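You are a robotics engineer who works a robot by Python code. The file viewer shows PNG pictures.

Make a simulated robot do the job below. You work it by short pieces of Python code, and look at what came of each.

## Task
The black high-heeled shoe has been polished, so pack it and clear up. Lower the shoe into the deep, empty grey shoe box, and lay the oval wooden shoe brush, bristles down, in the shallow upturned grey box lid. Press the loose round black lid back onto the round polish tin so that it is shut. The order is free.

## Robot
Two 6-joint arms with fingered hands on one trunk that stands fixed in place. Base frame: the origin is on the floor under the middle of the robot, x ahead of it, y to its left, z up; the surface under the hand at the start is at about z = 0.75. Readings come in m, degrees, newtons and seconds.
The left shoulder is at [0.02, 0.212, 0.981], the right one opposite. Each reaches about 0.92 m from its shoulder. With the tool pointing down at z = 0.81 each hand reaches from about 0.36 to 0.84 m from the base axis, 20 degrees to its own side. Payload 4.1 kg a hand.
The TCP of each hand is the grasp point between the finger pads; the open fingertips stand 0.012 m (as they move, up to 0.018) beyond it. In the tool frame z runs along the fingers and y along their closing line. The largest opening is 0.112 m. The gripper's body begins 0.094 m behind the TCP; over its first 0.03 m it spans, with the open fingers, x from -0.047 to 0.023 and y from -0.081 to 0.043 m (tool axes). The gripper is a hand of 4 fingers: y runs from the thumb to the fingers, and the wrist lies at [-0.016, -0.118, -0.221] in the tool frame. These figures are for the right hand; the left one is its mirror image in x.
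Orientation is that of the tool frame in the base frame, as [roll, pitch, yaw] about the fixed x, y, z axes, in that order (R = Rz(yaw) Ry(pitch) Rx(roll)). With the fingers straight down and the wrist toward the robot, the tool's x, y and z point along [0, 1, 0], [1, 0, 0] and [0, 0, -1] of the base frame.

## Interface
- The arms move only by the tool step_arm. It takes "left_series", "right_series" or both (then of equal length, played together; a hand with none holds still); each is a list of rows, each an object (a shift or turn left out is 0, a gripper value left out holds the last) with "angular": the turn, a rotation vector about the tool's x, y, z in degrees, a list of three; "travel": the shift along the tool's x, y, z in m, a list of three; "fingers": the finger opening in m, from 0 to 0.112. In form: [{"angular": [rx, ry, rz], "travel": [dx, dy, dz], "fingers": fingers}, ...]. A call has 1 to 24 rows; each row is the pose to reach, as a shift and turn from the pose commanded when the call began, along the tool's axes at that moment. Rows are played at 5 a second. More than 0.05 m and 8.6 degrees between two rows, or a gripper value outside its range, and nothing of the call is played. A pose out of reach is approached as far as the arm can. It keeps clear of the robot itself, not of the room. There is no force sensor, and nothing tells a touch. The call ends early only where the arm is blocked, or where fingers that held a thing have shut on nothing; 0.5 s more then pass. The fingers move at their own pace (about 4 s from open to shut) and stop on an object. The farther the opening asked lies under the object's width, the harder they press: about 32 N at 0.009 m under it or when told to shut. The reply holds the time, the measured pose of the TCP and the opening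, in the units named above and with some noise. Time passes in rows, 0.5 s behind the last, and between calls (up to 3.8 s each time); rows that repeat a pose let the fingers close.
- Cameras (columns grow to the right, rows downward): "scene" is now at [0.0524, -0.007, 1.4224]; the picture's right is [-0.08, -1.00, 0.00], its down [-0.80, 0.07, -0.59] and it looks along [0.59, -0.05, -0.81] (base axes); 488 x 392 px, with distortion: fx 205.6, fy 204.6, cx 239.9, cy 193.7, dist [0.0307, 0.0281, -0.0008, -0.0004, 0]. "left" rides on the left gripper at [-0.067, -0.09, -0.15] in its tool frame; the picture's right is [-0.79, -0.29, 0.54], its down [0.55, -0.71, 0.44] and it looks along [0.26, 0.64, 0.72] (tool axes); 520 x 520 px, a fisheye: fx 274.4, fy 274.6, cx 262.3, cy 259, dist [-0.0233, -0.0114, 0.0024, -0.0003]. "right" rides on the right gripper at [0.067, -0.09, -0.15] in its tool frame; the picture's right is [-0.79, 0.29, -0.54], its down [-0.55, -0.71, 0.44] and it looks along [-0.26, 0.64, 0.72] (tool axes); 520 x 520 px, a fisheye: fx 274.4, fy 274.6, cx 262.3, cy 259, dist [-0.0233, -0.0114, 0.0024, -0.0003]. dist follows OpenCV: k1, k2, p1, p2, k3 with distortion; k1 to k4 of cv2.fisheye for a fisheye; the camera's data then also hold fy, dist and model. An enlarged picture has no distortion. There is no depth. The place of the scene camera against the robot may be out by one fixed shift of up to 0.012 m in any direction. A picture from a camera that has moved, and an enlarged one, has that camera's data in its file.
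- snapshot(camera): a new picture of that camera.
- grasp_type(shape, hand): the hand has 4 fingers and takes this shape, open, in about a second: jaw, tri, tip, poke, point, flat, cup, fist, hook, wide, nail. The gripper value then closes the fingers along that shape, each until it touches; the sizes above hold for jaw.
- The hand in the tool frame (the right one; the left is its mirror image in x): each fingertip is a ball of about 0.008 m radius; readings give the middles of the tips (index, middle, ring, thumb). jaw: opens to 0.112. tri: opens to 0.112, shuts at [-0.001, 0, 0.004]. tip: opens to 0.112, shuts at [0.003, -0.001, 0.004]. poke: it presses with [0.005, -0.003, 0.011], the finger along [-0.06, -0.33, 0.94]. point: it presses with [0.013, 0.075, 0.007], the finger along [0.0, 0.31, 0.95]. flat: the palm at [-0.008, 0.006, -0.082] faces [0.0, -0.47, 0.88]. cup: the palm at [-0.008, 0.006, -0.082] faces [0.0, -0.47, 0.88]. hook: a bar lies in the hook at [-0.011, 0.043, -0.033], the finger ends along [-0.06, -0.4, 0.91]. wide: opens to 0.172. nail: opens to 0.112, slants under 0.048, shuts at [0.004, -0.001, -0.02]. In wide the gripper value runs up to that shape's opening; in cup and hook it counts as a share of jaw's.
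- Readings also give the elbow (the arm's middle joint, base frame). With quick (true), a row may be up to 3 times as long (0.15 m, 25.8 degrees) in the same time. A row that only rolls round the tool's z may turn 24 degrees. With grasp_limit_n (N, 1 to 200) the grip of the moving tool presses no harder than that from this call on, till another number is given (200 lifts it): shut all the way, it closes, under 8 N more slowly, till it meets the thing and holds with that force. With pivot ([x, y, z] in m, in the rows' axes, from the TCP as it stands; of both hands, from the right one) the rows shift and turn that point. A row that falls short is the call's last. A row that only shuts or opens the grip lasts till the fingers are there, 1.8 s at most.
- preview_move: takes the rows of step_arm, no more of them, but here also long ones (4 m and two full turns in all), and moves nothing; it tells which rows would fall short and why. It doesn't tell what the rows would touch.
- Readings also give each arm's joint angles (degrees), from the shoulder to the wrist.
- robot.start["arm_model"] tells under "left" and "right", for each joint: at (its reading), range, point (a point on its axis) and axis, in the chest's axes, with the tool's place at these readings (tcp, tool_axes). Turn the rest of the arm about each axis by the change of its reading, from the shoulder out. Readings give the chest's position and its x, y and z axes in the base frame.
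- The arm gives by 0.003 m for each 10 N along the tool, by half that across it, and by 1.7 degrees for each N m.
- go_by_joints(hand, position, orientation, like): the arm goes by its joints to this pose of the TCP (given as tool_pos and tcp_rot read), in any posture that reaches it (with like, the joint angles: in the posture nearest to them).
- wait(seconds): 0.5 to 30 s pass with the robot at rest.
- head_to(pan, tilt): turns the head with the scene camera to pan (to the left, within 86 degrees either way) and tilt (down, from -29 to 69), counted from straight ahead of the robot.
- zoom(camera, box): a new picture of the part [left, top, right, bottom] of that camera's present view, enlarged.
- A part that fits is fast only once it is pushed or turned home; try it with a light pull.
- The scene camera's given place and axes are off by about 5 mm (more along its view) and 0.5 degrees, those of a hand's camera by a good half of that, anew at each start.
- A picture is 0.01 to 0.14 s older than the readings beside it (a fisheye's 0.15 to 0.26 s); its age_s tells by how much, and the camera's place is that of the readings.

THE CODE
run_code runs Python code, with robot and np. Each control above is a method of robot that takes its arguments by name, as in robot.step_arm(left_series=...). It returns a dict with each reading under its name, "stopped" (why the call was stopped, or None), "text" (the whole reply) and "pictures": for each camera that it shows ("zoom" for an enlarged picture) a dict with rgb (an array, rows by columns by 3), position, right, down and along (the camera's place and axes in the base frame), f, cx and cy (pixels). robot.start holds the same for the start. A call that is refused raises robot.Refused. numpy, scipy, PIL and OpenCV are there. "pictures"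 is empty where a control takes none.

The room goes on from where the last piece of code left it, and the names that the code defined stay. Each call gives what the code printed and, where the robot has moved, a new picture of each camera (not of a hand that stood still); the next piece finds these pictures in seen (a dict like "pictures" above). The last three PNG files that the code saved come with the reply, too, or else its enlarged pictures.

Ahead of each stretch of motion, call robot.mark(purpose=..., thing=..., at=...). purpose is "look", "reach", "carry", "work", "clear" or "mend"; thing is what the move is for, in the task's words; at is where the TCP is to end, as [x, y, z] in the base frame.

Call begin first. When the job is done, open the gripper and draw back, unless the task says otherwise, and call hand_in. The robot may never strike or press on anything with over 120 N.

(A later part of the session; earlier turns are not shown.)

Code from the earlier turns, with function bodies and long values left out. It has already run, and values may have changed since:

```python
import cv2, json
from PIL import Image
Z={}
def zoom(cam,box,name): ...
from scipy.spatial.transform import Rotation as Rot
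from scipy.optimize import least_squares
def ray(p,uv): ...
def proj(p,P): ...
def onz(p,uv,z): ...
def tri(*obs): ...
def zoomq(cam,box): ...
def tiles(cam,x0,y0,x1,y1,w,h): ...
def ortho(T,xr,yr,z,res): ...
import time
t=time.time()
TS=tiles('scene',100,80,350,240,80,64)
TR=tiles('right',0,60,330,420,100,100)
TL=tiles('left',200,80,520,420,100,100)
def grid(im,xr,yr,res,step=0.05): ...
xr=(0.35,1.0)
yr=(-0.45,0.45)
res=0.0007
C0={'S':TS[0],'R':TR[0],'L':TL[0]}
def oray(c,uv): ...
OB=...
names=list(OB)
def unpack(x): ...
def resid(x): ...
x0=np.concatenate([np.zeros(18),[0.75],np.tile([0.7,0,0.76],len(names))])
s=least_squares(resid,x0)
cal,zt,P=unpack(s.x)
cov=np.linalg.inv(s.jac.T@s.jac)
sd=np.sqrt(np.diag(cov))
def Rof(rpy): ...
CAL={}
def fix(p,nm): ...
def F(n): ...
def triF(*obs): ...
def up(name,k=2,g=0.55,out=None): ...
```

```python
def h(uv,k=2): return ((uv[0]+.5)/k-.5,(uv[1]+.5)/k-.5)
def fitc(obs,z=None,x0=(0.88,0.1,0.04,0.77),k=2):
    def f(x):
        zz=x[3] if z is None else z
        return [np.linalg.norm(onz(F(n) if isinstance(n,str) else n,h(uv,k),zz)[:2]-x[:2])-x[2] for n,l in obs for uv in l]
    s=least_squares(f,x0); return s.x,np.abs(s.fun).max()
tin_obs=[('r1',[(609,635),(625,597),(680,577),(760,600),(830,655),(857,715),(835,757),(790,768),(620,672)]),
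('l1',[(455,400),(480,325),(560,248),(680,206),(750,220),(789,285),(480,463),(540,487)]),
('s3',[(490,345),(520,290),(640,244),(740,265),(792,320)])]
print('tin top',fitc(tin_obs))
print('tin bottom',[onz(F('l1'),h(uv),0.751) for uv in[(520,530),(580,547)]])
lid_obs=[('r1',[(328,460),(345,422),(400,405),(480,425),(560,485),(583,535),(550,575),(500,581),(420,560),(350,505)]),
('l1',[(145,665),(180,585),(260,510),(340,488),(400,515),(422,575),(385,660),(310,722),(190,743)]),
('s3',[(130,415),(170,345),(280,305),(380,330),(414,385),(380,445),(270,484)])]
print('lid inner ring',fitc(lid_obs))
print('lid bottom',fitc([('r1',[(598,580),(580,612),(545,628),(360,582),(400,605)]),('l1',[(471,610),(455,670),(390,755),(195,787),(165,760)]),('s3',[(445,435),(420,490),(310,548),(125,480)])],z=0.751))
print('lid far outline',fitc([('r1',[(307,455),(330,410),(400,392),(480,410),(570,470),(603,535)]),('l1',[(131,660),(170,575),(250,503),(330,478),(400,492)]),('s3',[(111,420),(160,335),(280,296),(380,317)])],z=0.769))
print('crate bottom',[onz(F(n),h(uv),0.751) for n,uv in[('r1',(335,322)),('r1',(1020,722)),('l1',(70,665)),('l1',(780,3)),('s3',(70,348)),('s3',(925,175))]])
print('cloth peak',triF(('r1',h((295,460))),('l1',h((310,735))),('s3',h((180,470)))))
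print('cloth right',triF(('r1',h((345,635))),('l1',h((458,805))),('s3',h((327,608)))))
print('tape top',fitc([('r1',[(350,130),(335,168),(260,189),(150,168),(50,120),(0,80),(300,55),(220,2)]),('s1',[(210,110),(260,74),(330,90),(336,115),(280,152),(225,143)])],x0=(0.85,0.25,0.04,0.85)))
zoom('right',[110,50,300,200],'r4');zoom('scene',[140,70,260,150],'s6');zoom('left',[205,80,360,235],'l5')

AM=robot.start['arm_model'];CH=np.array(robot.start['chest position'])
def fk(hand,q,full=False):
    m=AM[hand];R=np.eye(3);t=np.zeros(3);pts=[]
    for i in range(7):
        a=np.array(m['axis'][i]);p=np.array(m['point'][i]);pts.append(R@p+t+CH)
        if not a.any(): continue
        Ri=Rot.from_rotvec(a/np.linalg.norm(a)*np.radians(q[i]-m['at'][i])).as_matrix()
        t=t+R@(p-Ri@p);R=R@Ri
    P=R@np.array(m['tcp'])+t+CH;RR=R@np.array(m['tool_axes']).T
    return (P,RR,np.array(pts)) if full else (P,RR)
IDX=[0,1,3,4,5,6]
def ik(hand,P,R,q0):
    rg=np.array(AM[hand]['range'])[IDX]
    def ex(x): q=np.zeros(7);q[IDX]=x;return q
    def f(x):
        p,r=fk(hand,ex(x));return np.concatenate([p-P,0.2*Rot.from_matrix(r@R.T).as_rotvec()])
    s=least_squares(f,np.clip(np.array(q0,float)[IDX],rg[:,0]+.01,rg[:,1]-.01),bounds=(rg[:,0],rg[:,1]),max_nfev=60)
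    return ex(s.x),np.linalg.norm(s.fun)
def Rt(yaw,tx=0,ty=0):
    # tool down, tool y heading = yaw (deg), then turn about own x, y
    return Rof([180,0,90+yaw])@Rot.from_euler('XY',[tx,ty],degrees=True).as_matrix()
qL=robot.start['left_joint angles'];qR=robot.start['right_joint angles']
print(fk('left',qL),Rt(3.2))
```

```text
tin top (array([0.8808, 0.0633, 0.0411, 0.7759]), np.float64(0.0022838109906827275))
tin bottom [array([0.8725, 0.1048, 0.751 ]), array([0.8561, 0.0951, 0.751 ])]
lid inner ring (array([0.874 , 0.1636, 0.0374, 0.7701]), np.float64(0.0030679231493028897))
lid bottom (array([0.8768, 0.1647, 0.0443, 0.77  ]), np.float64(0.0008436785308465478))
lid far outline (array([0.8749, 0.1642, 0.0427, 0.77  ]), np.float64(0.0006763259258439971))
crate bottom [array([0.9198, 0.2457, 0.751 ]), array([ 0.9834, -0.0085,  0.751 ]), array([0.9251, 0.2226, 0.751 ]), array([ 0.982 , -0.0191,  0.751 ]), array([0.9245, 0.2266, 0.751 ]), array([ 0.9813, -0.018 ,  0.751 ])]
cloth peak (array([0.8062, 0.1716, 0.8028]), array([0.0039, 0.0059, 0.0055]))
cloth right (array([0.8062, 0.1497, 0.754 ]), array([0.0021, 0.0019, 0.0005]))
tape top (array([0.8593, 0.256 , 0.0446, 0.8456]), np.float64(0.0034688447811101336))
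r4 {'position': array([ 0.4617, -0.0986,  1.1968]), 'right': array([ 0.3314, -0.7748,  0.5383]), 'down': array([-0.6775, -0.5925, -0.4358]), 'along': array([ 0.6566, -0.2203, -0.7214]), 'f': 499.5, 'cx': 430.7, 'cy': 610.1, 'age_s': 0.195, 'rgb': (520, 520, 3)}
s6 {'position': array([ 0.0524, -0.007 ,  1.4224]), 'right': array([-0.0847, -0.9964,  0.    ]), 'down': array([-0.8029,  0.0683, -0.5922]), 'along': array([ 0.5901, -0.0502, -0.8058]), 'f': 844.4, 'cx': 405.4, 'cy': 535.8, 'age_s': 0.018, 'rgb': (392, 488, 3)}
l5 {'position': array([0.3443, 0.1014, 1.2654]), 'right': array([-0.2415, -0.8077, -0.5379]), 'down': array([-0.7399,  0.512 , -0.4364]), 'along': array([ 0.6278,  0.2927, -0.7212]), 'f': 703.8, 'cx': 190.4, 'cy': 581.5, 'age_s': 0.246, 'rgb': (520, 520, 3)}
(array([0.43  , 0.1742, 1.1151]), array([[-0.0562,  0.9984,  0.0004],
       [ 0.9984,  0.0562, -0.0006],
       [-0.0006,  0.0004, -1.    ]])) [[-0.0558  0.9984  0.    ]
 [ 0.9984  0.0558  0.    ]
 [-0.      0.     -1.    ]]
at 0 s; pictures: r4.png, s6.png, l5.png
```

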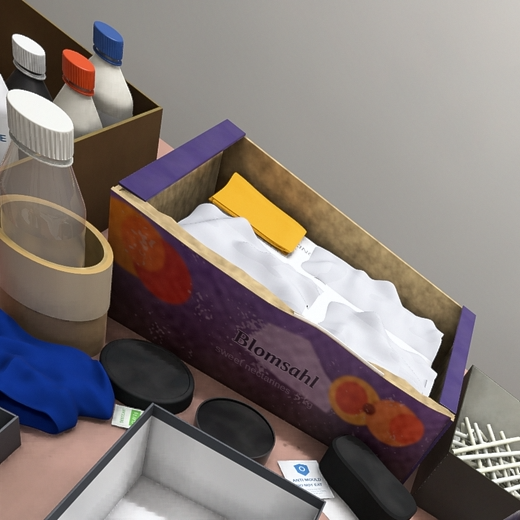

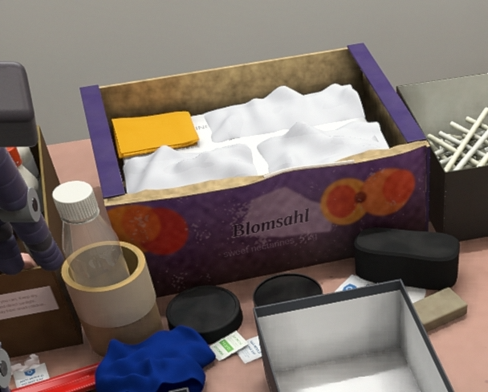

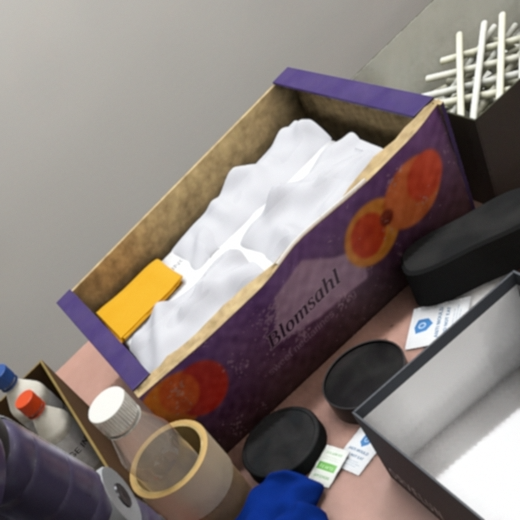

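```python
print('crate top L',triF(('r4',(112,188)),('s6',(104,200)),('l5',(137,393))))
print('crate top R',triF(('r4',(452,418)),('s6',(428,143)),('l5',(438,100))))
print('crate dip',triF(('r4',(297,318)),('s6',(262,179)),('l5',(275,270))))
print('bottle cap',triF(('r4',(39,110)),('s6',(73,191)),('l5',(107,403))))
for hand,q0 in(('left',[-30,45,0,40,-45,30,45]),('right',[-10,45,0,40,-45,30,45])):
  for nm,P in(('lid',[0.876,0.1645,0.765]),('tin',[0.881,0.063,0.773])):
    print(hand,nm)
    for yaw in(-45,-30,-15,0,15,30):
        row=[]
        for tx,ty in((0,0),(-5,0),(-10,0),(-15,0),(-20,0),(0,10),(0,20),(0,-10),(0,-20)):
            q,e=ik(hand,np.array(P),Rt(yaw,tx,ty),q0);row.append('%4.1f/%3.0f'%(e*1000,q[3]))
        print(yaw,row)
print(Rt(0,-10,0),Rt(0,0,10))
```

```text
crate top L (array([0.9183, 0.2498, 0.8848]), array([0.0027, 0.002 , 0.0008]))
crate top R (array([ 1.007 , -0.1137,  0.883 ]), array([0.0011, 0.0009, 0.0008]))
crate dip (array([0.9778, 0.0814, 0.8657]), array([0.0007, 0.001 , 0.0013]))
bottle cap (array([0.8511, 0.2574, 0.9394]), array([0.0007, 0.0002, 0.0006]))
left lid
-45 ['83.2/ 12', '76.3/ 10', '70.0/  9', '64.4/  8', '59.5/  6', '65.4/ 14', '47.6/ 16', '100.8/ 10', '118.0/  9']
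-30 ['68.2/ 15', '59.1/ 13', '50.5/ 12', '42.6/ 10', '35.5/  8', '54.7/ 18', '41.3/ 23', '81.7/ 12', '95.0/ 10']
-15 ['56.5/ 19', '45.4/ 19', '34.8/ 18', '26.0/ 45', '13.0/ 40', '48.7/ 24', '42.3/ 26', '64.8/ 15', '73.3/ 12']
0 ['49.4/ 24', '37.0/ 25', '24.8/ 26', '12.8/ 28', ' 1.0/ 29', '49.3/ 25', '51.0/ 26', '51.1/ 20', '53.9/ 15']
15 ['48.8/ 25', '37.0/ 26', '25.5/ 26', '14.6/ 26', ' 4.4/ 26', '56.5/ 25', '65.3/ 25', '42.6/ 24', '38.3/ 21']
30 ['54.8/ 25', '45.0/ 26', '35.8/ 26', '27.4/ 25', '19.9/ 25', '68.9/ 25', '83.3/ 25', '41.3/ 25', '29.2/ 25']
left tin
-45 ['87.5/ 13', '79.7/ 12', '72.4/ 10', '65.7/  8', '59.9/  7', '71.7/ 16', '55.8/ 20', '103.2/ 11', '118.5/  9']
-30 ['74.0/ 17', '64.1/ 16', '54.7/ 14', '46.1/ 13', '31.3/ 29', '62.9/ 22', '52.3/ 26', '85.2/ 13', '96.2/ 10']
-15 ['64.1/ 22', '52.4/ 23', '40.9/ 25', '29.6/ 33', '17.6/ 35', '59.6/ 25', '56.8/ 26', '69.7/ 17', '75.6/ 13']
0 ['59.8/ 25', '47.5/ 26', '35.5/ 27', '23.9/ 27', '13.0/ 26', '63.2/ 26', '68.1/ 26', '58.0/ 23', '57.9/ 18']
15 ['62.2/ 26', '51.2/ 26', '40.8/ 26', '31.1/ 26', '22.3/ 25', '72.8/ 26', '84.0/ 25', '52.7/ 25', '44.9/ 24']
30 ['70.5/ 25', '62.0/ 25', '54.1/ 25', '47.0/ 25', '40.8/ 25', '86.6/ 25', '102.8/ 25', '54.8/ 25', '39.9/ 26']
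right lid
-45 ['141.5/ 25', '138.8/ 25', '136.5/ 25', '134.8/ 25', '133.7/ 25', '121.0/ 26', '101.2/ 26', '162.4/ 25', '183.5/ 25']
-30 ['126.6/ 26', '121.1/ 25', '116.3/ 25', '112.2/ 25', '108.9/ 24', '108.4/ 26', '90.9/ 26', '145.1/ 25', '163.6/ 25']
-15 ['114.7/ 26', '106.8/ 26', '99.6/ 25', '93.2/ 25', '87.7/ 24', '100.5/ 26', '87.1/ 27', '129.5/ 26', '144.4/ 25']
0 ['107.1/ 26', '97.2/ 26', '88.0/ 25', '79.6/ 24', '72.3/ 23', '98.5/ 27', '91.0/ 29', '116.7/ 26', '126.9/ 25']
15 ['104.8/ 28', '93.6/ 27', '83.1/ 26', '73.4/ 25', '65.0/ 23', '103.1/ 30', '102.4/ 34', '108.0/ 26', '112.3/ 26']
30 ['108.7/ 31', '97.2/ 31', '86.2/ 29', '76.0/ 27', '67.2/ 24', '114.1/ 36', '118.2/ 32', '104.5/ 28', '102.0/ 26']
right tin
-45 ['112.6/ 25', '108.6/ 25', '105.1/ 25', '102.3/ 25', '100.1/ 25', '92.0/ 25', '71.9/ 26', '133.4/ 25', '154.1/ 25']
-30 ['98.3/ 26', '91.4/ 25', '85.2/ 25', '79.8/ 25', '75.2/ 25', '80.7/ 26', '63.8/ 26', '116.1/ 25', '133.8/ 25']
-15 ['87.6/ 26', '78.3/ 26', '69.5/ 26', '61.6/ 25', '54.7/ 24', '75.0/ 26', '63.4/ 27', '100.9/ 26', '114.6/ 25']
0 ['82.0/ 26', '70.7/ 27', '60.0/ 26', '50.0/ 26', '41.0/ 24', '76.1/ 27', '72.0/ 27', '89.3/ 26', '97.5/ 26']
15 ['82.6/ 27', '70.5/ 28', '58.8/ 29', '47.5/ 28', '37.2/ 26', '84.6/ 24', '87.8/ 17', '82.4/ 27', '83.9/ 26']
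30 ['89.9/ 23', '79.2/ 27', '67.5/ 37', '55.9/ 34', '45.2/ 30', '98.4/ 16', '106.6/ 12', '81.9/ 27', '75.7/ 27']
[[ 0.      0.9848  0.1736]
 [ 1.     -0.     -0.    ]
 [ 0.      0.1736 -0.9848]] [[ 0.      1.      0.    ]
 [ 0.9848 -0.      0.1736]
 [ 0.1736  0.     -0.9848]]
at 0 s; pictures: none, as the robot has not moved
```

```python
def rodr(a,t):
    K=np.array([[0,-a[2],a[1]],[a[2],0,-a[0]],[-a[1],a[0],0]]);return np.eye(3)+np.sin(t)*K+(1-np.cos(t))*K@K
PRE={h_:dict(a=[np.array(a)/max(np.linalg.norm(a),1e-9) for a in AM[h_]['axis']],p=np.array(AM[h_]['point']),at=np.array(AM[h_]['at']),tcp=np.array(AM[h_]['tcp']),R=np.array(AM[h_]['tool_axes']).T,rg=np.array(AM[h_]['range'])) for h_ in AM}
def fkj(hand,q):
    m=PRE[hand];R=np.eye(3);t=np.zeros(3);pts=[];ax=[]
    for i in IDX:
        a=m['a'][i];p=m['p'][i];pts.append(R@p+t+CH);ax.append(R@a)
        Ri=rodr(a,np.radians(q[i]-m['at'][i]));t=t+R@(p-Ri@p);R=R@Ri
    P=R@m['tcp']+t+CH;pts=np.array(pts);ax=np.array(ax)
    return P,R@m['R'],np.vstack([np.cross(ax,P-pts).T,ax.T]),pts
def ik(hand,P,R,q0,n=60,w=0.3):
    q=np.array(q0,float);rg=PRE[hand]['rg'];Wt=np.array([1,1,1,w,w,w])
    for it in range(n):
        p,r,J,_=fkj(hand,q)
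        e=np.concatenate([P-p,cv2.Rodrigues(R@r.T)[0].ravel()])*Wt
        en=np.linalg.norm(e)
        if en<1e-5: break
        J=J*Wt[:,None]
        dq=np.linalg.solve(J.T@J+(1e-6+0.05*en)*np.eye(6),J.T@e)
        dq*=min(1,0.4/np.abs(dq).max())
        q[IDX]+=np.degrees(dq);q=np.clip(q,rg[:,0],rg[:,1])
    return q,en
seeds=[[-30,45,0,60,-45,30,45],[-30,45,0,60,0,40,0],[-30,45,0,60,-90,40,90],[-30,45,0,60,60,40,-60],[-30,45,0,60,0,-30,0]]
def ikb(hand,P,R):
    best=None
    for s in seeds:
        q,e=ik(hand,np.array(P),R,s)
        if best is None or e<best[1]: best=(q,e)
        if e<1e-4: break
    return best
for nm,P in(('lid',[0.876,0.1645,0.762]),('tin',[0.881,0.063,0.773])):
  for tx in(0,-6):
    print(nm,tx)
    for yaw in(-90,-75,-60,-45,-30,-20,20,30,45,60,75,90):
        row=[]
        for ty in(25,30,35,40,45,50,55,60,70):
            q,e=ikb('left',P,Rt(yaw,tx,-np.sign(yaw)*ty));row.append('%d:%s'%(ty,'  -%2.0f'%(e*1000) if e>3e-4 else 'ok%3.0f'%q[3]))
        print('%4d'%yaw,' '.join(row))
```

```text
lid 0
 -90 25:  -91 30:  -78 35:  -65 40:  -52 45:  -41 50:  -30 55:  -19 60:  -11 70:ok 35
 -75 25:  -70 30:  -56 35:  -43 40:  -31 45:  -18 50:  - 7 55:ok 42 60:ok 49 70:ok 53
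 -60 25:  -54 30:  -43 35:  -31 40:  -20 45:  -11 50:ok 41 55:  - 8 60:  -10 70:ok 42
 -45 25:  -45 30:  -35 35:  -24 40:  -14 45:  - 4 50:ok 37 55:ok 40 60:ok 41 70:ok 41
 -30 25:  -41 30:  -34 35:  -27 40:  -22 45:  -18 50:  -14 55:  -12 60:  -11 70:  -13
 -20 25:  -44 30:  -40 35:  -37 40:  -35 45:  -33 50:  -32 55:  -33 60:  -33 70:  -37
  20 25:  -37 30:  -35 35:  -33 40:  -29 45:  -24 50:  -21 55:  -20 60:  -20 70:  -23
  30 25:  -28 30:  -23 35:  -18 40:  -15 45:  -10 50:  - 3 55:ok 36 60:ok 36 70:ok 30
  45 25:  -24 30:  -14 35:  - 5 40:ok 12 45:ok 46 50:ok 26 55:  -11 60:  - 7 70:ok 42
  60 25:  -33 30:  -20 35:  - 9 40:ok 16 45:ok 47 50:ok 18 55:ok 24 60:ok 28 70:ok 36
  75 25:  -51 30:  -38 35:  -26 40:  -15 45:  - 5 50:ok 11 55:ok  2 60:ok 12 70:ok 20
  90 25:  -75 30:  -63 35:  -52 40:  -42 45:  -33 50:  -25 55:  -19 60:  -34 70:  -36
lid -6
 -90 25:  -92 30:  -79 35:  -66 40:  -54 45:  -42 50:  -31 55:  -21 60:  -13 70:  - 1
 -75 25:  -66 30:  -52 35:  -39 40:  -27 45:  -15 50:  - 3 55:ok 44 60:ok 49 70:ok 53
 -60 25:  -45 30:  -33 35:  -22 40:  -10 45:ok 39 50:ok 42 55:ok 40 60:ok 42 70:ok 46
 -45 25:  -35 30:  -24 35:  -14 40:  - 3 45:ok 39 50:ok 40 55:ok 41 60:ok 42 70:ok 24
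 -30 25:  -26 30:  -19 35:  -13 40:  - 8 45:  - 5 50:  - 3 55:  - 3 60:  - 4 70:  - 9
 -20 25:  -27 30:  -24 35:  -22 40:  -21 45:  -20 50:  -21 55:  -23 60:  -26 70:  -33
  20 25:  -22 30:  -21 35:  -20 40:  -14 45:  -12 50:  -11 55:  -12 60:  -14 70:  -21
  30 25:  -13 30:  - 8 35:  - 4 40:  - 1 45:ok 38 50:ok 40 55:ok 40 60:ok 39 70:ok 31
  45 25:  -13 30:  - 3 35:ok  9 40:ok 11 45:ok 22 50:ok 26 55:ok 27 60:ok 35 70:ok 43
  60 25:  -27 30:  -15 35:  - 3 40:ok  8 45:ok 11 50:ok 21 55:ok 26 60:ok 30 70:ok 36
  75 25:  -50 30:  -37 35:  -26 40:  -15 45:  - 5 50:ok 13 55:ok  4 60:ok  8 70:ok 17
  90 25:  -79 30:  -67 35:  -56 40:  -46 45:  -37 50:  -29 55:  -23 60:  -35 70:  -38
tin 0
 -90 25:  -94 30:  -81 35:  -68 40:  -55 45:  -43 50:  -31 55:  -21 60:  -11 70:ok 35
 -75 25:  -75 30:  -63 35:  -50 40:  -38 45:  -26 50:  -14 55:  - 3 60:ok 40 70:ok 42
 -60 25:  -64 30:  -53 35:  -42 40:  -31 45:  -20 50:  - 7 55:ok 31 60:ok 29 70:  -15
 -45 25:  -56 30:  -47 35:  -38 40:  -29 45:  -22 50:  -16 55:  -12 60:  - 9 70:  - 8
 -30 25:  -56 30:  -51 35:  -47 40:  -43 45:  -41 50:  -39 55:  -38 60:  -38 70:  -41
 -20 25:  -62 30:  -60 35:  -59 40:  -58 45:  -58 50:  -59 55:  -60 60:  -62 70:  -66
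  20 25:  -44 30:  -40 35:  -36 40:  -33 45:  -27 50:  -21 55:  -18 60:  -17 70:  -18
  30 25:  -38 30:  -31 35:  -24 40:  -18 45:  -12 50:  - 6 55:ok 31 60:ok 31 70:ok 28
  45 25:  -40 30:  -29 35:  -19 40:  - 9 45:ok 22 50:ok  7 55:ok 12 60:ok 18 70:ok 24
  60 25:  -53 30:  -40 35:  -29 40:  -17 45:  - 7 50:ok 16 55:ok  5 60:ok  5 70:ok 17
  75 25:  -74 30:  -62 35:  -50 40:  -39 45:  -29 50:  -20 55:  -13 60:  -19 70:  -31
  90 25:  -101 30:  -89 35:  -78 40:  -69 45:  -60 50:  -53 55:  -48 60:  -58 70:  -62
tin -6
 -90 25:  -93 30:  -79 35:  -66 40:  -54 45:  -42 50:  -31 55:  -20 60:  -12 70:ok 29
 -75 25:  -69 30:  -56 35:  -44 40:  -31 45:  -19 50:  - 8 55:ok 36 60:ok 41 70:ok 44
 -60 25:  -53 30:  -42 35:  -32 40:  -22 45:  - 9 50:ok 27 55:ok 10 60:  -15 70:ok 21
 -45 25:  -44 30:  -34 35:  -24 40:  -16 45:  -10 50:  - 6 55:  - 3 60:  - 2 70:  - 4
 -30 25:  -40 30:  -35 35:  -32 40:  -29 45:  -28 50:  -28 55:  -29 60:  -30 70:  -36
 -20 25:  -45 30:  -44 35:  -44 40:  -44 45:  -46 50:  -48 55:  -51 60:  -54 70:  -62
  20 25:  -29 30:  -25 35:  -23 40:  -18 45:  -13 50:  -10 55:  -10 60:  -11 70:  -17
  30 25:  -25 30:  -17 35:  -11 40:  - 5 45:ok 27 50:ok 21 55:ok 26 60:ok 30 70:ok 27
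  45 25:  -31 30:  -20 35:  -10 40:  - 1 45:ok  8 50:ok  4 55:ok 16 60:ok 18 70:ok 28
  60 25:  -49 30:  -37 35:  -25 40:  -15 45:  - 5 50:ok 13 55:ok  4 60:ok  6 70:ok 16
  75 25:  -75 30:  -63 35:  -51 40:  -40 45:  -31 50:  -23 55:  -16 60:  -23 70:  -32
  90 25:  -105 30:  -94 35:  -83 40:  -74 45:  -65 50:  -57 55:  -52 60:  -58 70:  -64
at 0 s; pictures: none, as the robot has not moved
```

```python
zoom('scene',[85,60,185,170],'s7');up('s7',2,0.6,'s7u.png')
zoom('scene',[250,65,330,150],'s8');up('s8',2,0.6,'s8u.png')
zoom('left',[400,10,500,110],'l6');up('l6',2,0.6,'l6u.png')
import os
for n in('s7','s8','l6'): os.remove(n+'.png')
```

```text
s7 {'position': array([ 0.0524, -0.007 ,  1.4224]), 'right': array([-0.0847, -0.9964,  0.    ]), 'down': array([-0.8029,  0.0683, -0.5922]), 'along': array([ 0.5901, -0.0502, -0.8058]), 'f': 743.8, 'cx': 613.9, 'cy': 475.1, 'age_s': 0.018, 'rgb': (392, 488, 3)}
s8 {'position': array([ 0.0524, -0.007 ,  1.4224]), 'right': array([-0.0847, -0.9964,  0.    ]), 'down': array([-0.8029,  0.0683, -0.5922]), 'along': array([ 0.5901, -0.0502, -0.8058]), 'f': 963.2, 'cx': 11.3, 'cy': 595.4, 'age_s': 0.018, 'rgb': (392, 488, 3)}
l6 {'position': array([0.3443, 0.1014, 1.2654]), 'right': array([-0.2415, -0.8077, -0.5379]), 'down': array([-0.7399,  0.512 , -0.4364]), 'along': array([ 0.6278,  0.2927, -0.7212]), 'f': 344.4, 'cx': -218.7, 'cy': 738.3, 'age_s': 0.246, 'rgb': (520, 520, 3)}
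at 0 s; pictures: s7u.png, s8u.png, l6u.png
```

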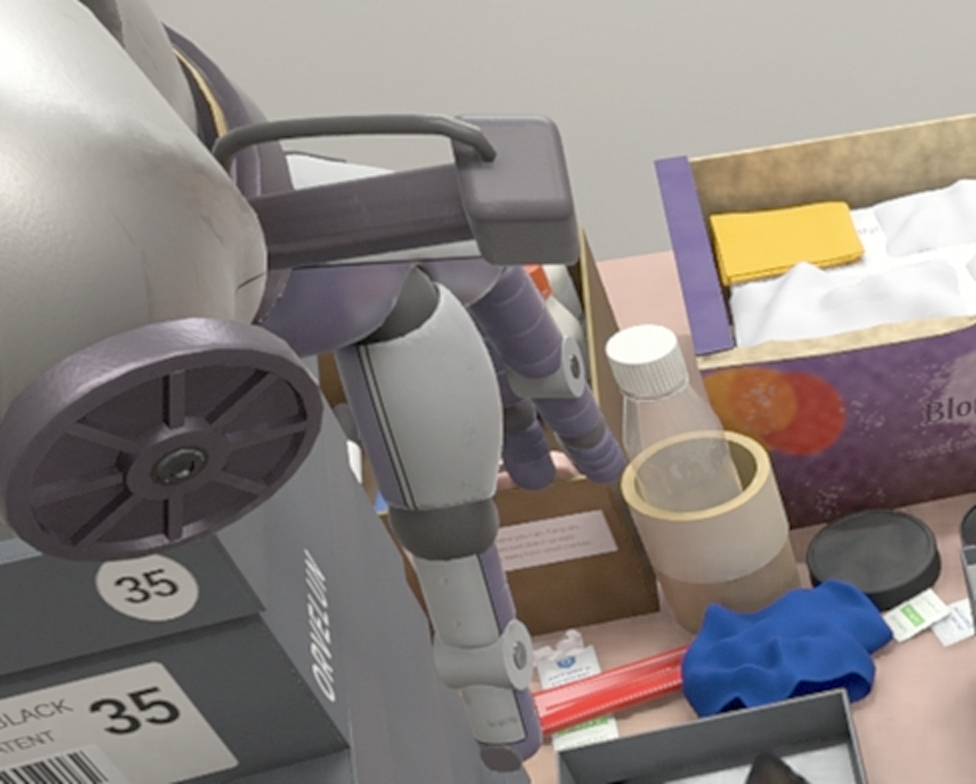

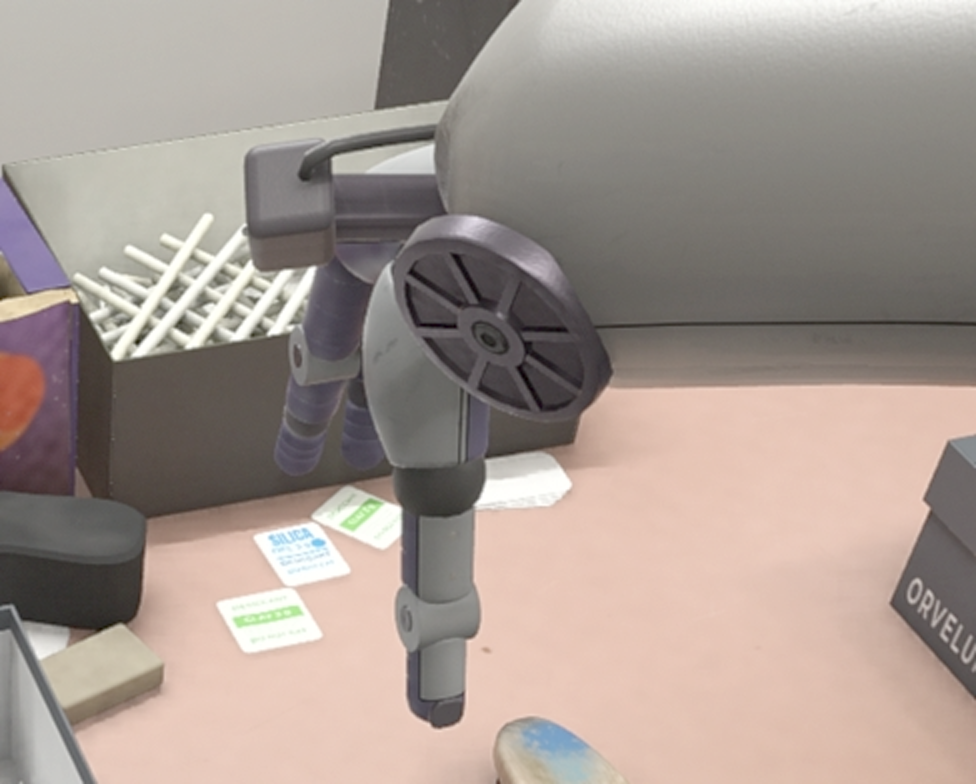

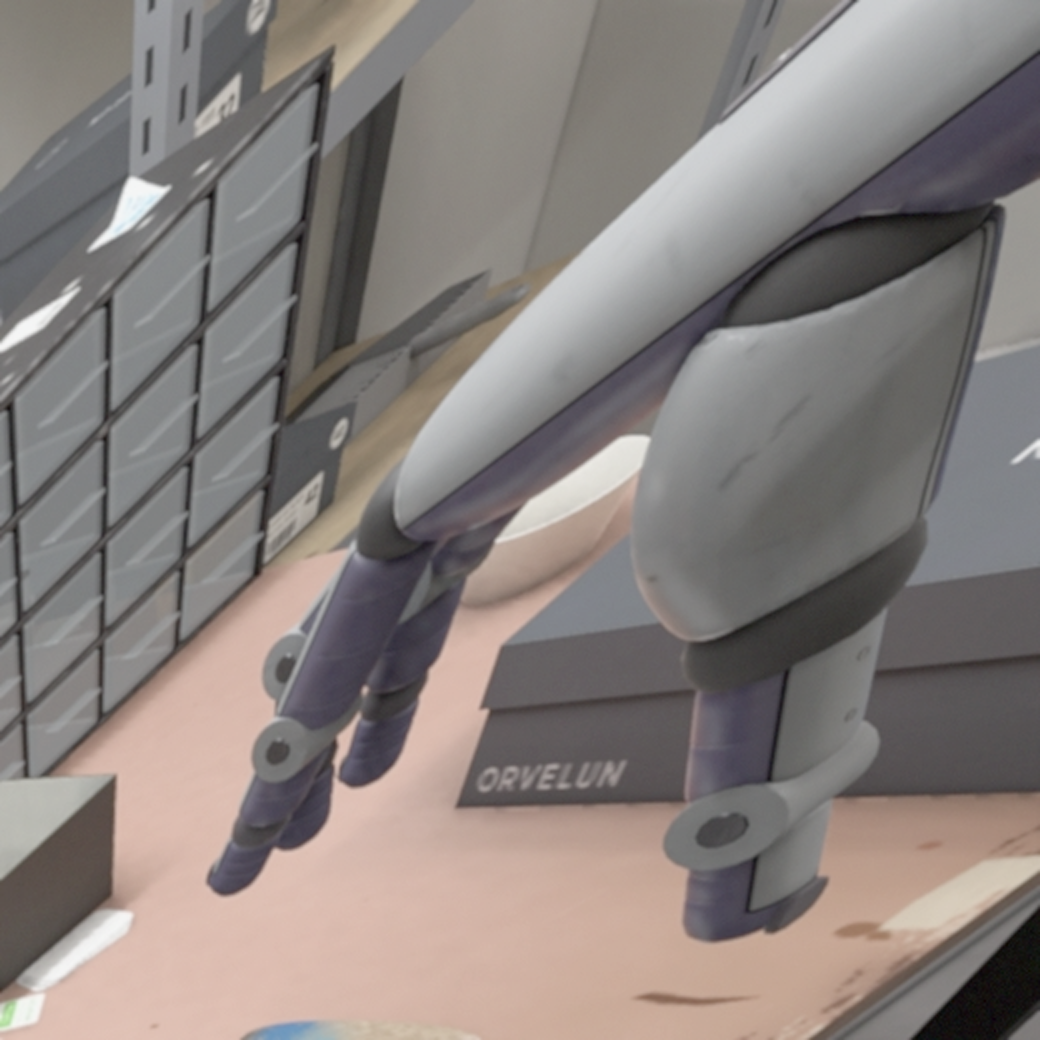

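```python
def draw_sph(im,p,S,k=1,col=(0,255,0)):
    for c,r in S:
        c=np.array(c);d=c-p['position'];dist=np.linalg.norm(d);d/=dist
        if d@p['along']<0.25: continue
        a=np.cross(d,[0.3,0.2,1]);a/=np.linalg.norm(a);b=np.cross(d,a)
        th=np.linspace(0,2*np.pi,40);rr=r*dist/np.sqrt(max(dist**2-r**2,1e-6))
        uv=(proj(p,c+rr*(np.outer(np.cos(th),a)+np.outer(np.sin(th),b)))+.5)*k-.5
        if np.abs(uv).max()<5000: cv2.polylines(im,[uv.round().astype(np.int32)],True,col,1,cv2.LINE_AA)
    return im
ps=fix(robot.snapshot(camera='scene')['pictures']['scene'],'scene')
im=cv2.resize(ps['rgb'],None,fx=3,fy=3,interpolation=cv2.INTER_CUBIC)
for hd,q in(('left',qL),('right',qR)):
    pts=fkj(hd,q)[3];print(pts)
    draw_sph(im,ps,[(pts[2],0.055),(pts[3],0.05),(pts[4],0.04),(pts[5],0.035)],3)
    draw_sph(im,ps,[(p_,0.003) for p_ in pts[2:]],3,(255,0,0))
Image.fromarray(im).save('a.png')
PR,RR=np.array(robot.start['right_tool_pos']),Rof(robot.start['right_tcp_rot'])
for nm,a,b in(('thumb IP cap',(406,617),(722,830)),('index PIP cap',(298,355),(278,752)),('index tip',(296,455),(232,872)),('thumb tip',(435,705),(735,905)),('thumb mcp',(440,485),(800,620))):
    X,e=triF(('s8',h(a)),('l6',h(b)));print(nm,RR.T@(X-PR),e)
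for P,R in(([0.876,0.1645,0.765],Rt(-42,-8,40)),([0.881,0.063,0.775],Rt(35,-8,-42))):
    for s in seeds:
        q,e=ik('left',np.array(P),R,s,n=200);print(q.round(0),round(e*1000,1),fkj('left',q)[3][2:].round(3).tolist())
```

```text
[[0.0203 0.1562 0.8285]
 [0.0203 0.2115 0.9799]
 [0.0487 0.321  1.3364]
 [0.1286 0.2677 1.3492]
 [0.3109 0.1842 1.3365]
 [0.353  0.1865 1.2805]]
[[ 0.0203 -0.157   0.8285]
 [ 0.0203 -0.2123  0.9799]
 [ 0.1621 -0.2749  1.3202]
 [ 0.2504 -0.2351  1.3161]
 [ 0.4385 -0.1832  1.2681]
 [ 0.4805 -0.1808  1.2122]]
thumb IP cap [ 0.0123 -0.0594 -0.022 ] [0. 0.]
index PIP cap [ 0.0211  0.0451 -0.0411] [0. 0.]
index tip [0.0121 0.0635 0.0045] [0.001 0.001]
thumb tip [-0.0003 -0.0636  0.0055] [0.0016 0.0016]
thumb mcp [ 0.0054 -0.0486 -0.0559] [0.0004 0.0004]
[ -2.  84.   0.  38. -97.   8.  30.] 0.0 [[0.394, 0.202, 0.985], [0.489, 0.193, 0.969], [0.684, 0.163, 0.927], [0.743, 0.158, 0.89]]
[ -6.  92.   0.  18. -44.  17. -22.] 0.0 [[0.389, 0.158, 0.949], [0.485, 0.149, 0.957], [0.684, 0.163, 0.927], [0.743, 0.158, 0.89]]
[ -2.  84.   0.  38. -97.   8.  30.] 0.0 [[0.394, 0.202, 0.985], [0.489, 0.193, 0.969], [0.684, 0.163, 0.927], [0.743, 0.158, 0.89]]
[ -6.  92.   0.  18. -44.  17. -22.] 0.0 [[0.389, 0.158, 0.949], [0.485, 0.149, 0.957], [0.684, 0.163, 0.927], [0.743, 0.158, 0.89]]
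[ -6.  92.   0.  18. -44.  17. -22.] 0.0 [[0.389, 0.158, 0.949], [0.485, 0.149, 0.957], [0.684, 0.163, 0.927], [0.743, 0.158, 0.89]]
[ -9.  98.   0.  12. -55.  19.  89.] 0.0 [[0.38, 0.128, 0.918], [0.475, 0.116, 0.927], [0.676, 0.115, 0.91], [0.736, 0.112, 0.875]]
[ -9.  98.   0.  12. -55.  19.  89.] 0.0 [[0.38, 0.128, 0.918], [0.475, 0.116, 0.927], [0.676, 0.115, 0.91], [0.736, 0.112, 0.875]]
[  -4.   87.    0.   37. -113.   11.  147.] 0.0 [[0.393, 0.183, 0.972], [0.488, 0.17, 0.955], [0.676, 0.115, 0.91], [0.736, 0.112, 0.875]]
[  -1.   93.    0.    7.  157.  -20. -127.] 7.9 [[0.39, 0.187, 0.926], [0.485, 0.193, 0.944], [0.667, 0.116, 0.909], [0.728, 0.113, 0.875]]
[  -1.   93.    0.    7.  157.  -20. -127.] 7.9 [[0.39, 0.187, 0.926], [0.485, 0.193, 0.944], [0.667, 0.116, 0.909], [0.728, 0.113, 0.875]]
at 0 s; pictures: a.png
```

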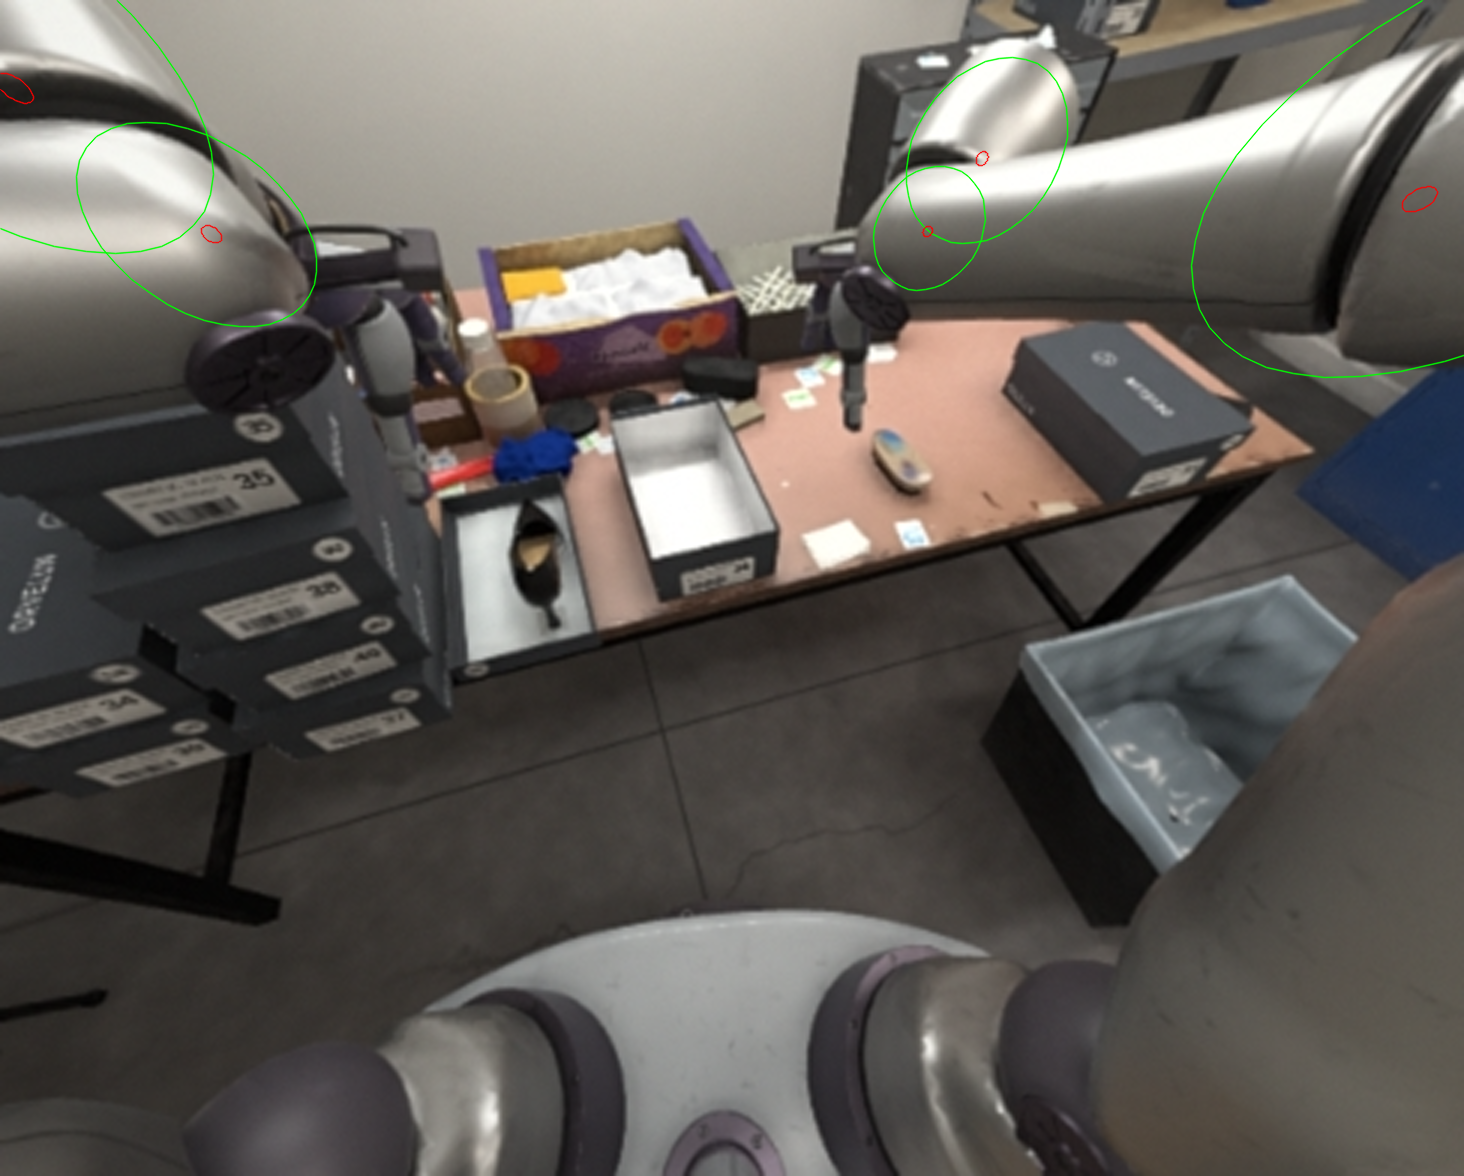

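```python
cS=fix(zoomq('scene',[152,118,215,168]),'scene');cR=fix(zoomq('right',[52,105,152,195]),'right');cL=fix(zoomq('left',[245,185,330,270]),'left')
xr=(0.70,0.94);yr=(0.08,0.32);res=0.0004
ims=[ortho([p],xr,yr,0.77,res) for p in(cS,cR,cL)]
g=lambda im,gm=0.6:((im/255.)**gm*255).astype(np.uint8)
Image.fromarray(np.hstack([grid(g(i),xr,yr,res,0.02) for i in ims])).save('a.png')
res=0.001;zs=np.arange(0.746,0.81,0.002);sc=[]
def nrm(im):
    a=np.log(im[...,2].astype(np.float32)+8);a=cv2.GaussianBlur(a,(0,0),0.8)-cv2.GaussianBlur(a,(0,0),4);return a
G=lambda a:cv2.GaussianBlur(a,(0,0),4)
for z in zs:
    a=[nrm(ortho([p],xr,yr,z,res)) for p in(cS,cR,cL)]
    sc.append(sum(G(a[i]*a[j])/np.sqrt(G(a[i]**2)*G(a[j]**2)+1e-8) for i,j in((0,1),(0,2),(1,2))))
sc=np.array(sc);Hh=zs[sc.argmax(0)]
print('     ',' '.join('%3d'%round((yr[1]-c*res)*100) for c in range(30,190,10)))
for r in range(90,220,10): print('%.2f '%(xr[1]-r*res),' '.join('%3d'%round((Hh[r,c]-0.751)*1000) if sc[:,r,c].max()>2 else '  .' for c in range(30,190,10)))
```

```text
29  28  27  26  25  24  23  22  21  20  19  18  17  16  15  14
0.85    .   .   .   .   .   .  43  49  49   .   .   .   .  17  15  19
0.84    .   .   .   .  37  41  45  47  15   .   .  31   .  19  17  21
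0.83    .   .  47  43  45  45  23  23  21  19   .  33  33  21   3   5
0.82    .   .   .  47  47  47  23  23  23  23  25  31  23  15   5   5
0.81    .   .   .   .  41  25  23  23  27  31   .  25  21   .   5   1
0.80    .   .   .  43  31  27  27  27  31  19  25  25  25   1   1   1
0.79    .   .   .  37  39  33  31  33  37   .  27  29   .   7  -1   3
0.78    .   .   .  31  37  33   .   .   .   .  29  31  13  11   3   7
0.77    .   .  25  29  29  29  31  33  37  31  31  33  17   .  -3  15
0.76    9   .  17  29  33  39   .  31  33  35  23  23  23  -3  -3   .
0.75    3   7   9   .  35  35   .  29  31  33  31  25  23  -1  -1   .
0.74    .   .   .   .  23  27  27  29  33  33  31  27  29   1   3   .
0.73    .   .   .   .  23  27  27  29   .  33  33   .   .  -5   .   .
at 0 s; pictures: a.png
```

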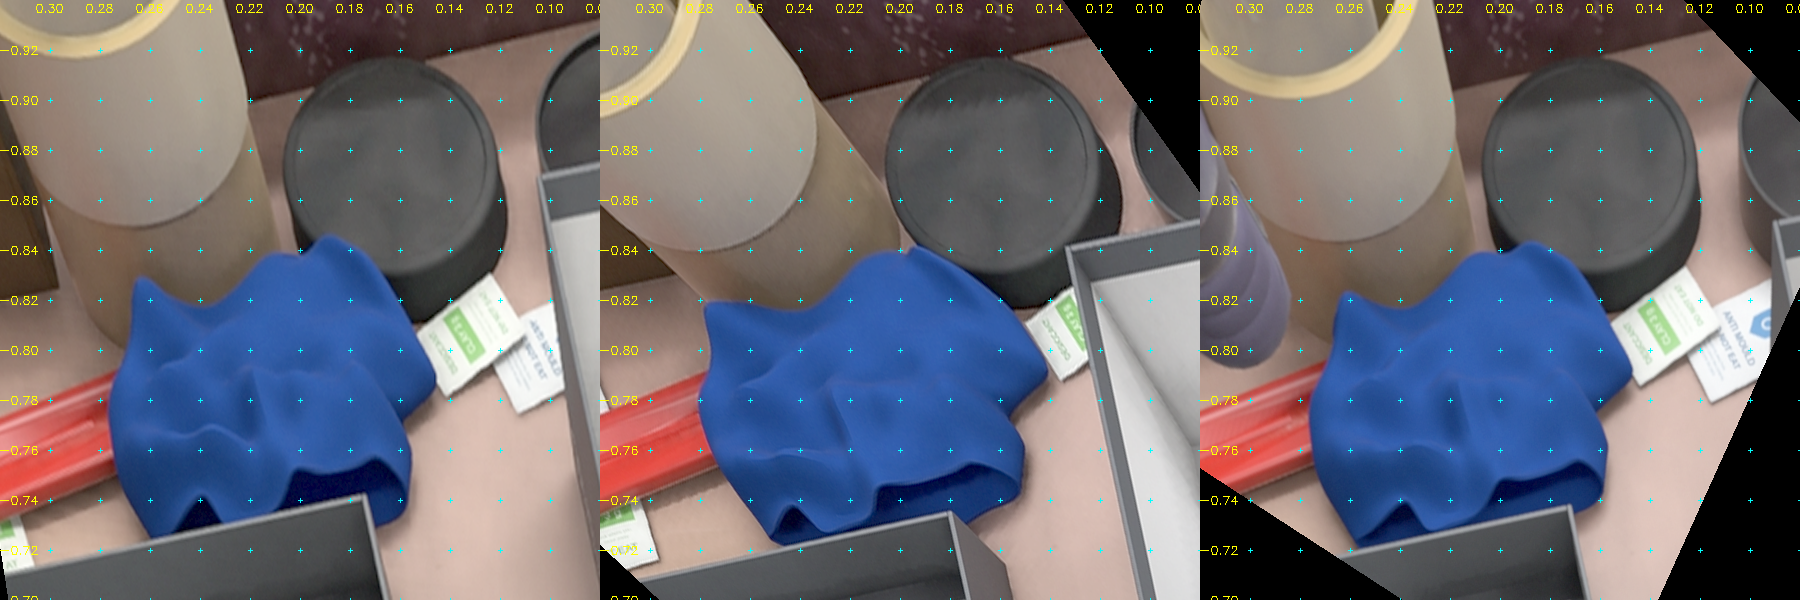

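```python
zoom('scene',[70,115,170,255],'s9');up('s9',3,0.6,'s9.png')
zoom('left',[130,290,335,460],'l7');up('l7',2,0.6,'l7.png')
zoom('left',[292,260,375,352],'l8');up('l8',2,0.5,'l8.png')
```

```text
s9 {'position': array([ 0.0524, -0.007 ,  1.4224]), 'right': array([-0.0847, -0.9964,  0.    ]), 'down': array([-0.8029,  0.0683, -0.5922]), 'along': array([ 0.5901, -0.0502, -0.8058]), 'f': 577.7, 'cx': 572.2, 'cy': 219.6, 'age_s': 0.018, 'rgb': (392, 488, 3)}
l7 {'position': array([0.3443, 0.1014, 1.2654]), 'right': array([-0.2415, -0.8077, -0.5379]), 'down': array([-0.7399,  0.512 , -0.4364]), 'along': array([ 0.6278,  0.2927, -0.7212]), 'f': 501.2, 'cx': 346.6, 'cy': -32.1, 'age_s': 0.246, 'rgb': (520, 520, 3)}
l8 {'position': array([0.3443, 0.1014, 1.2654]), 'right': array([-0.2415, -0.8077, -0.5379]), 'down': array([-0.7399,  0.512 , -0.4364]), 'along': array([ 0.6278,  0.2927, -0.7212]), 'f': 1389.2, 'cx': -134.3, 'cy': -5.6, 'age_s': 0.246, 'rgb': (520, 520, 3)}
at 0 s; pictures: s9.png, l7.png, l8.png
```

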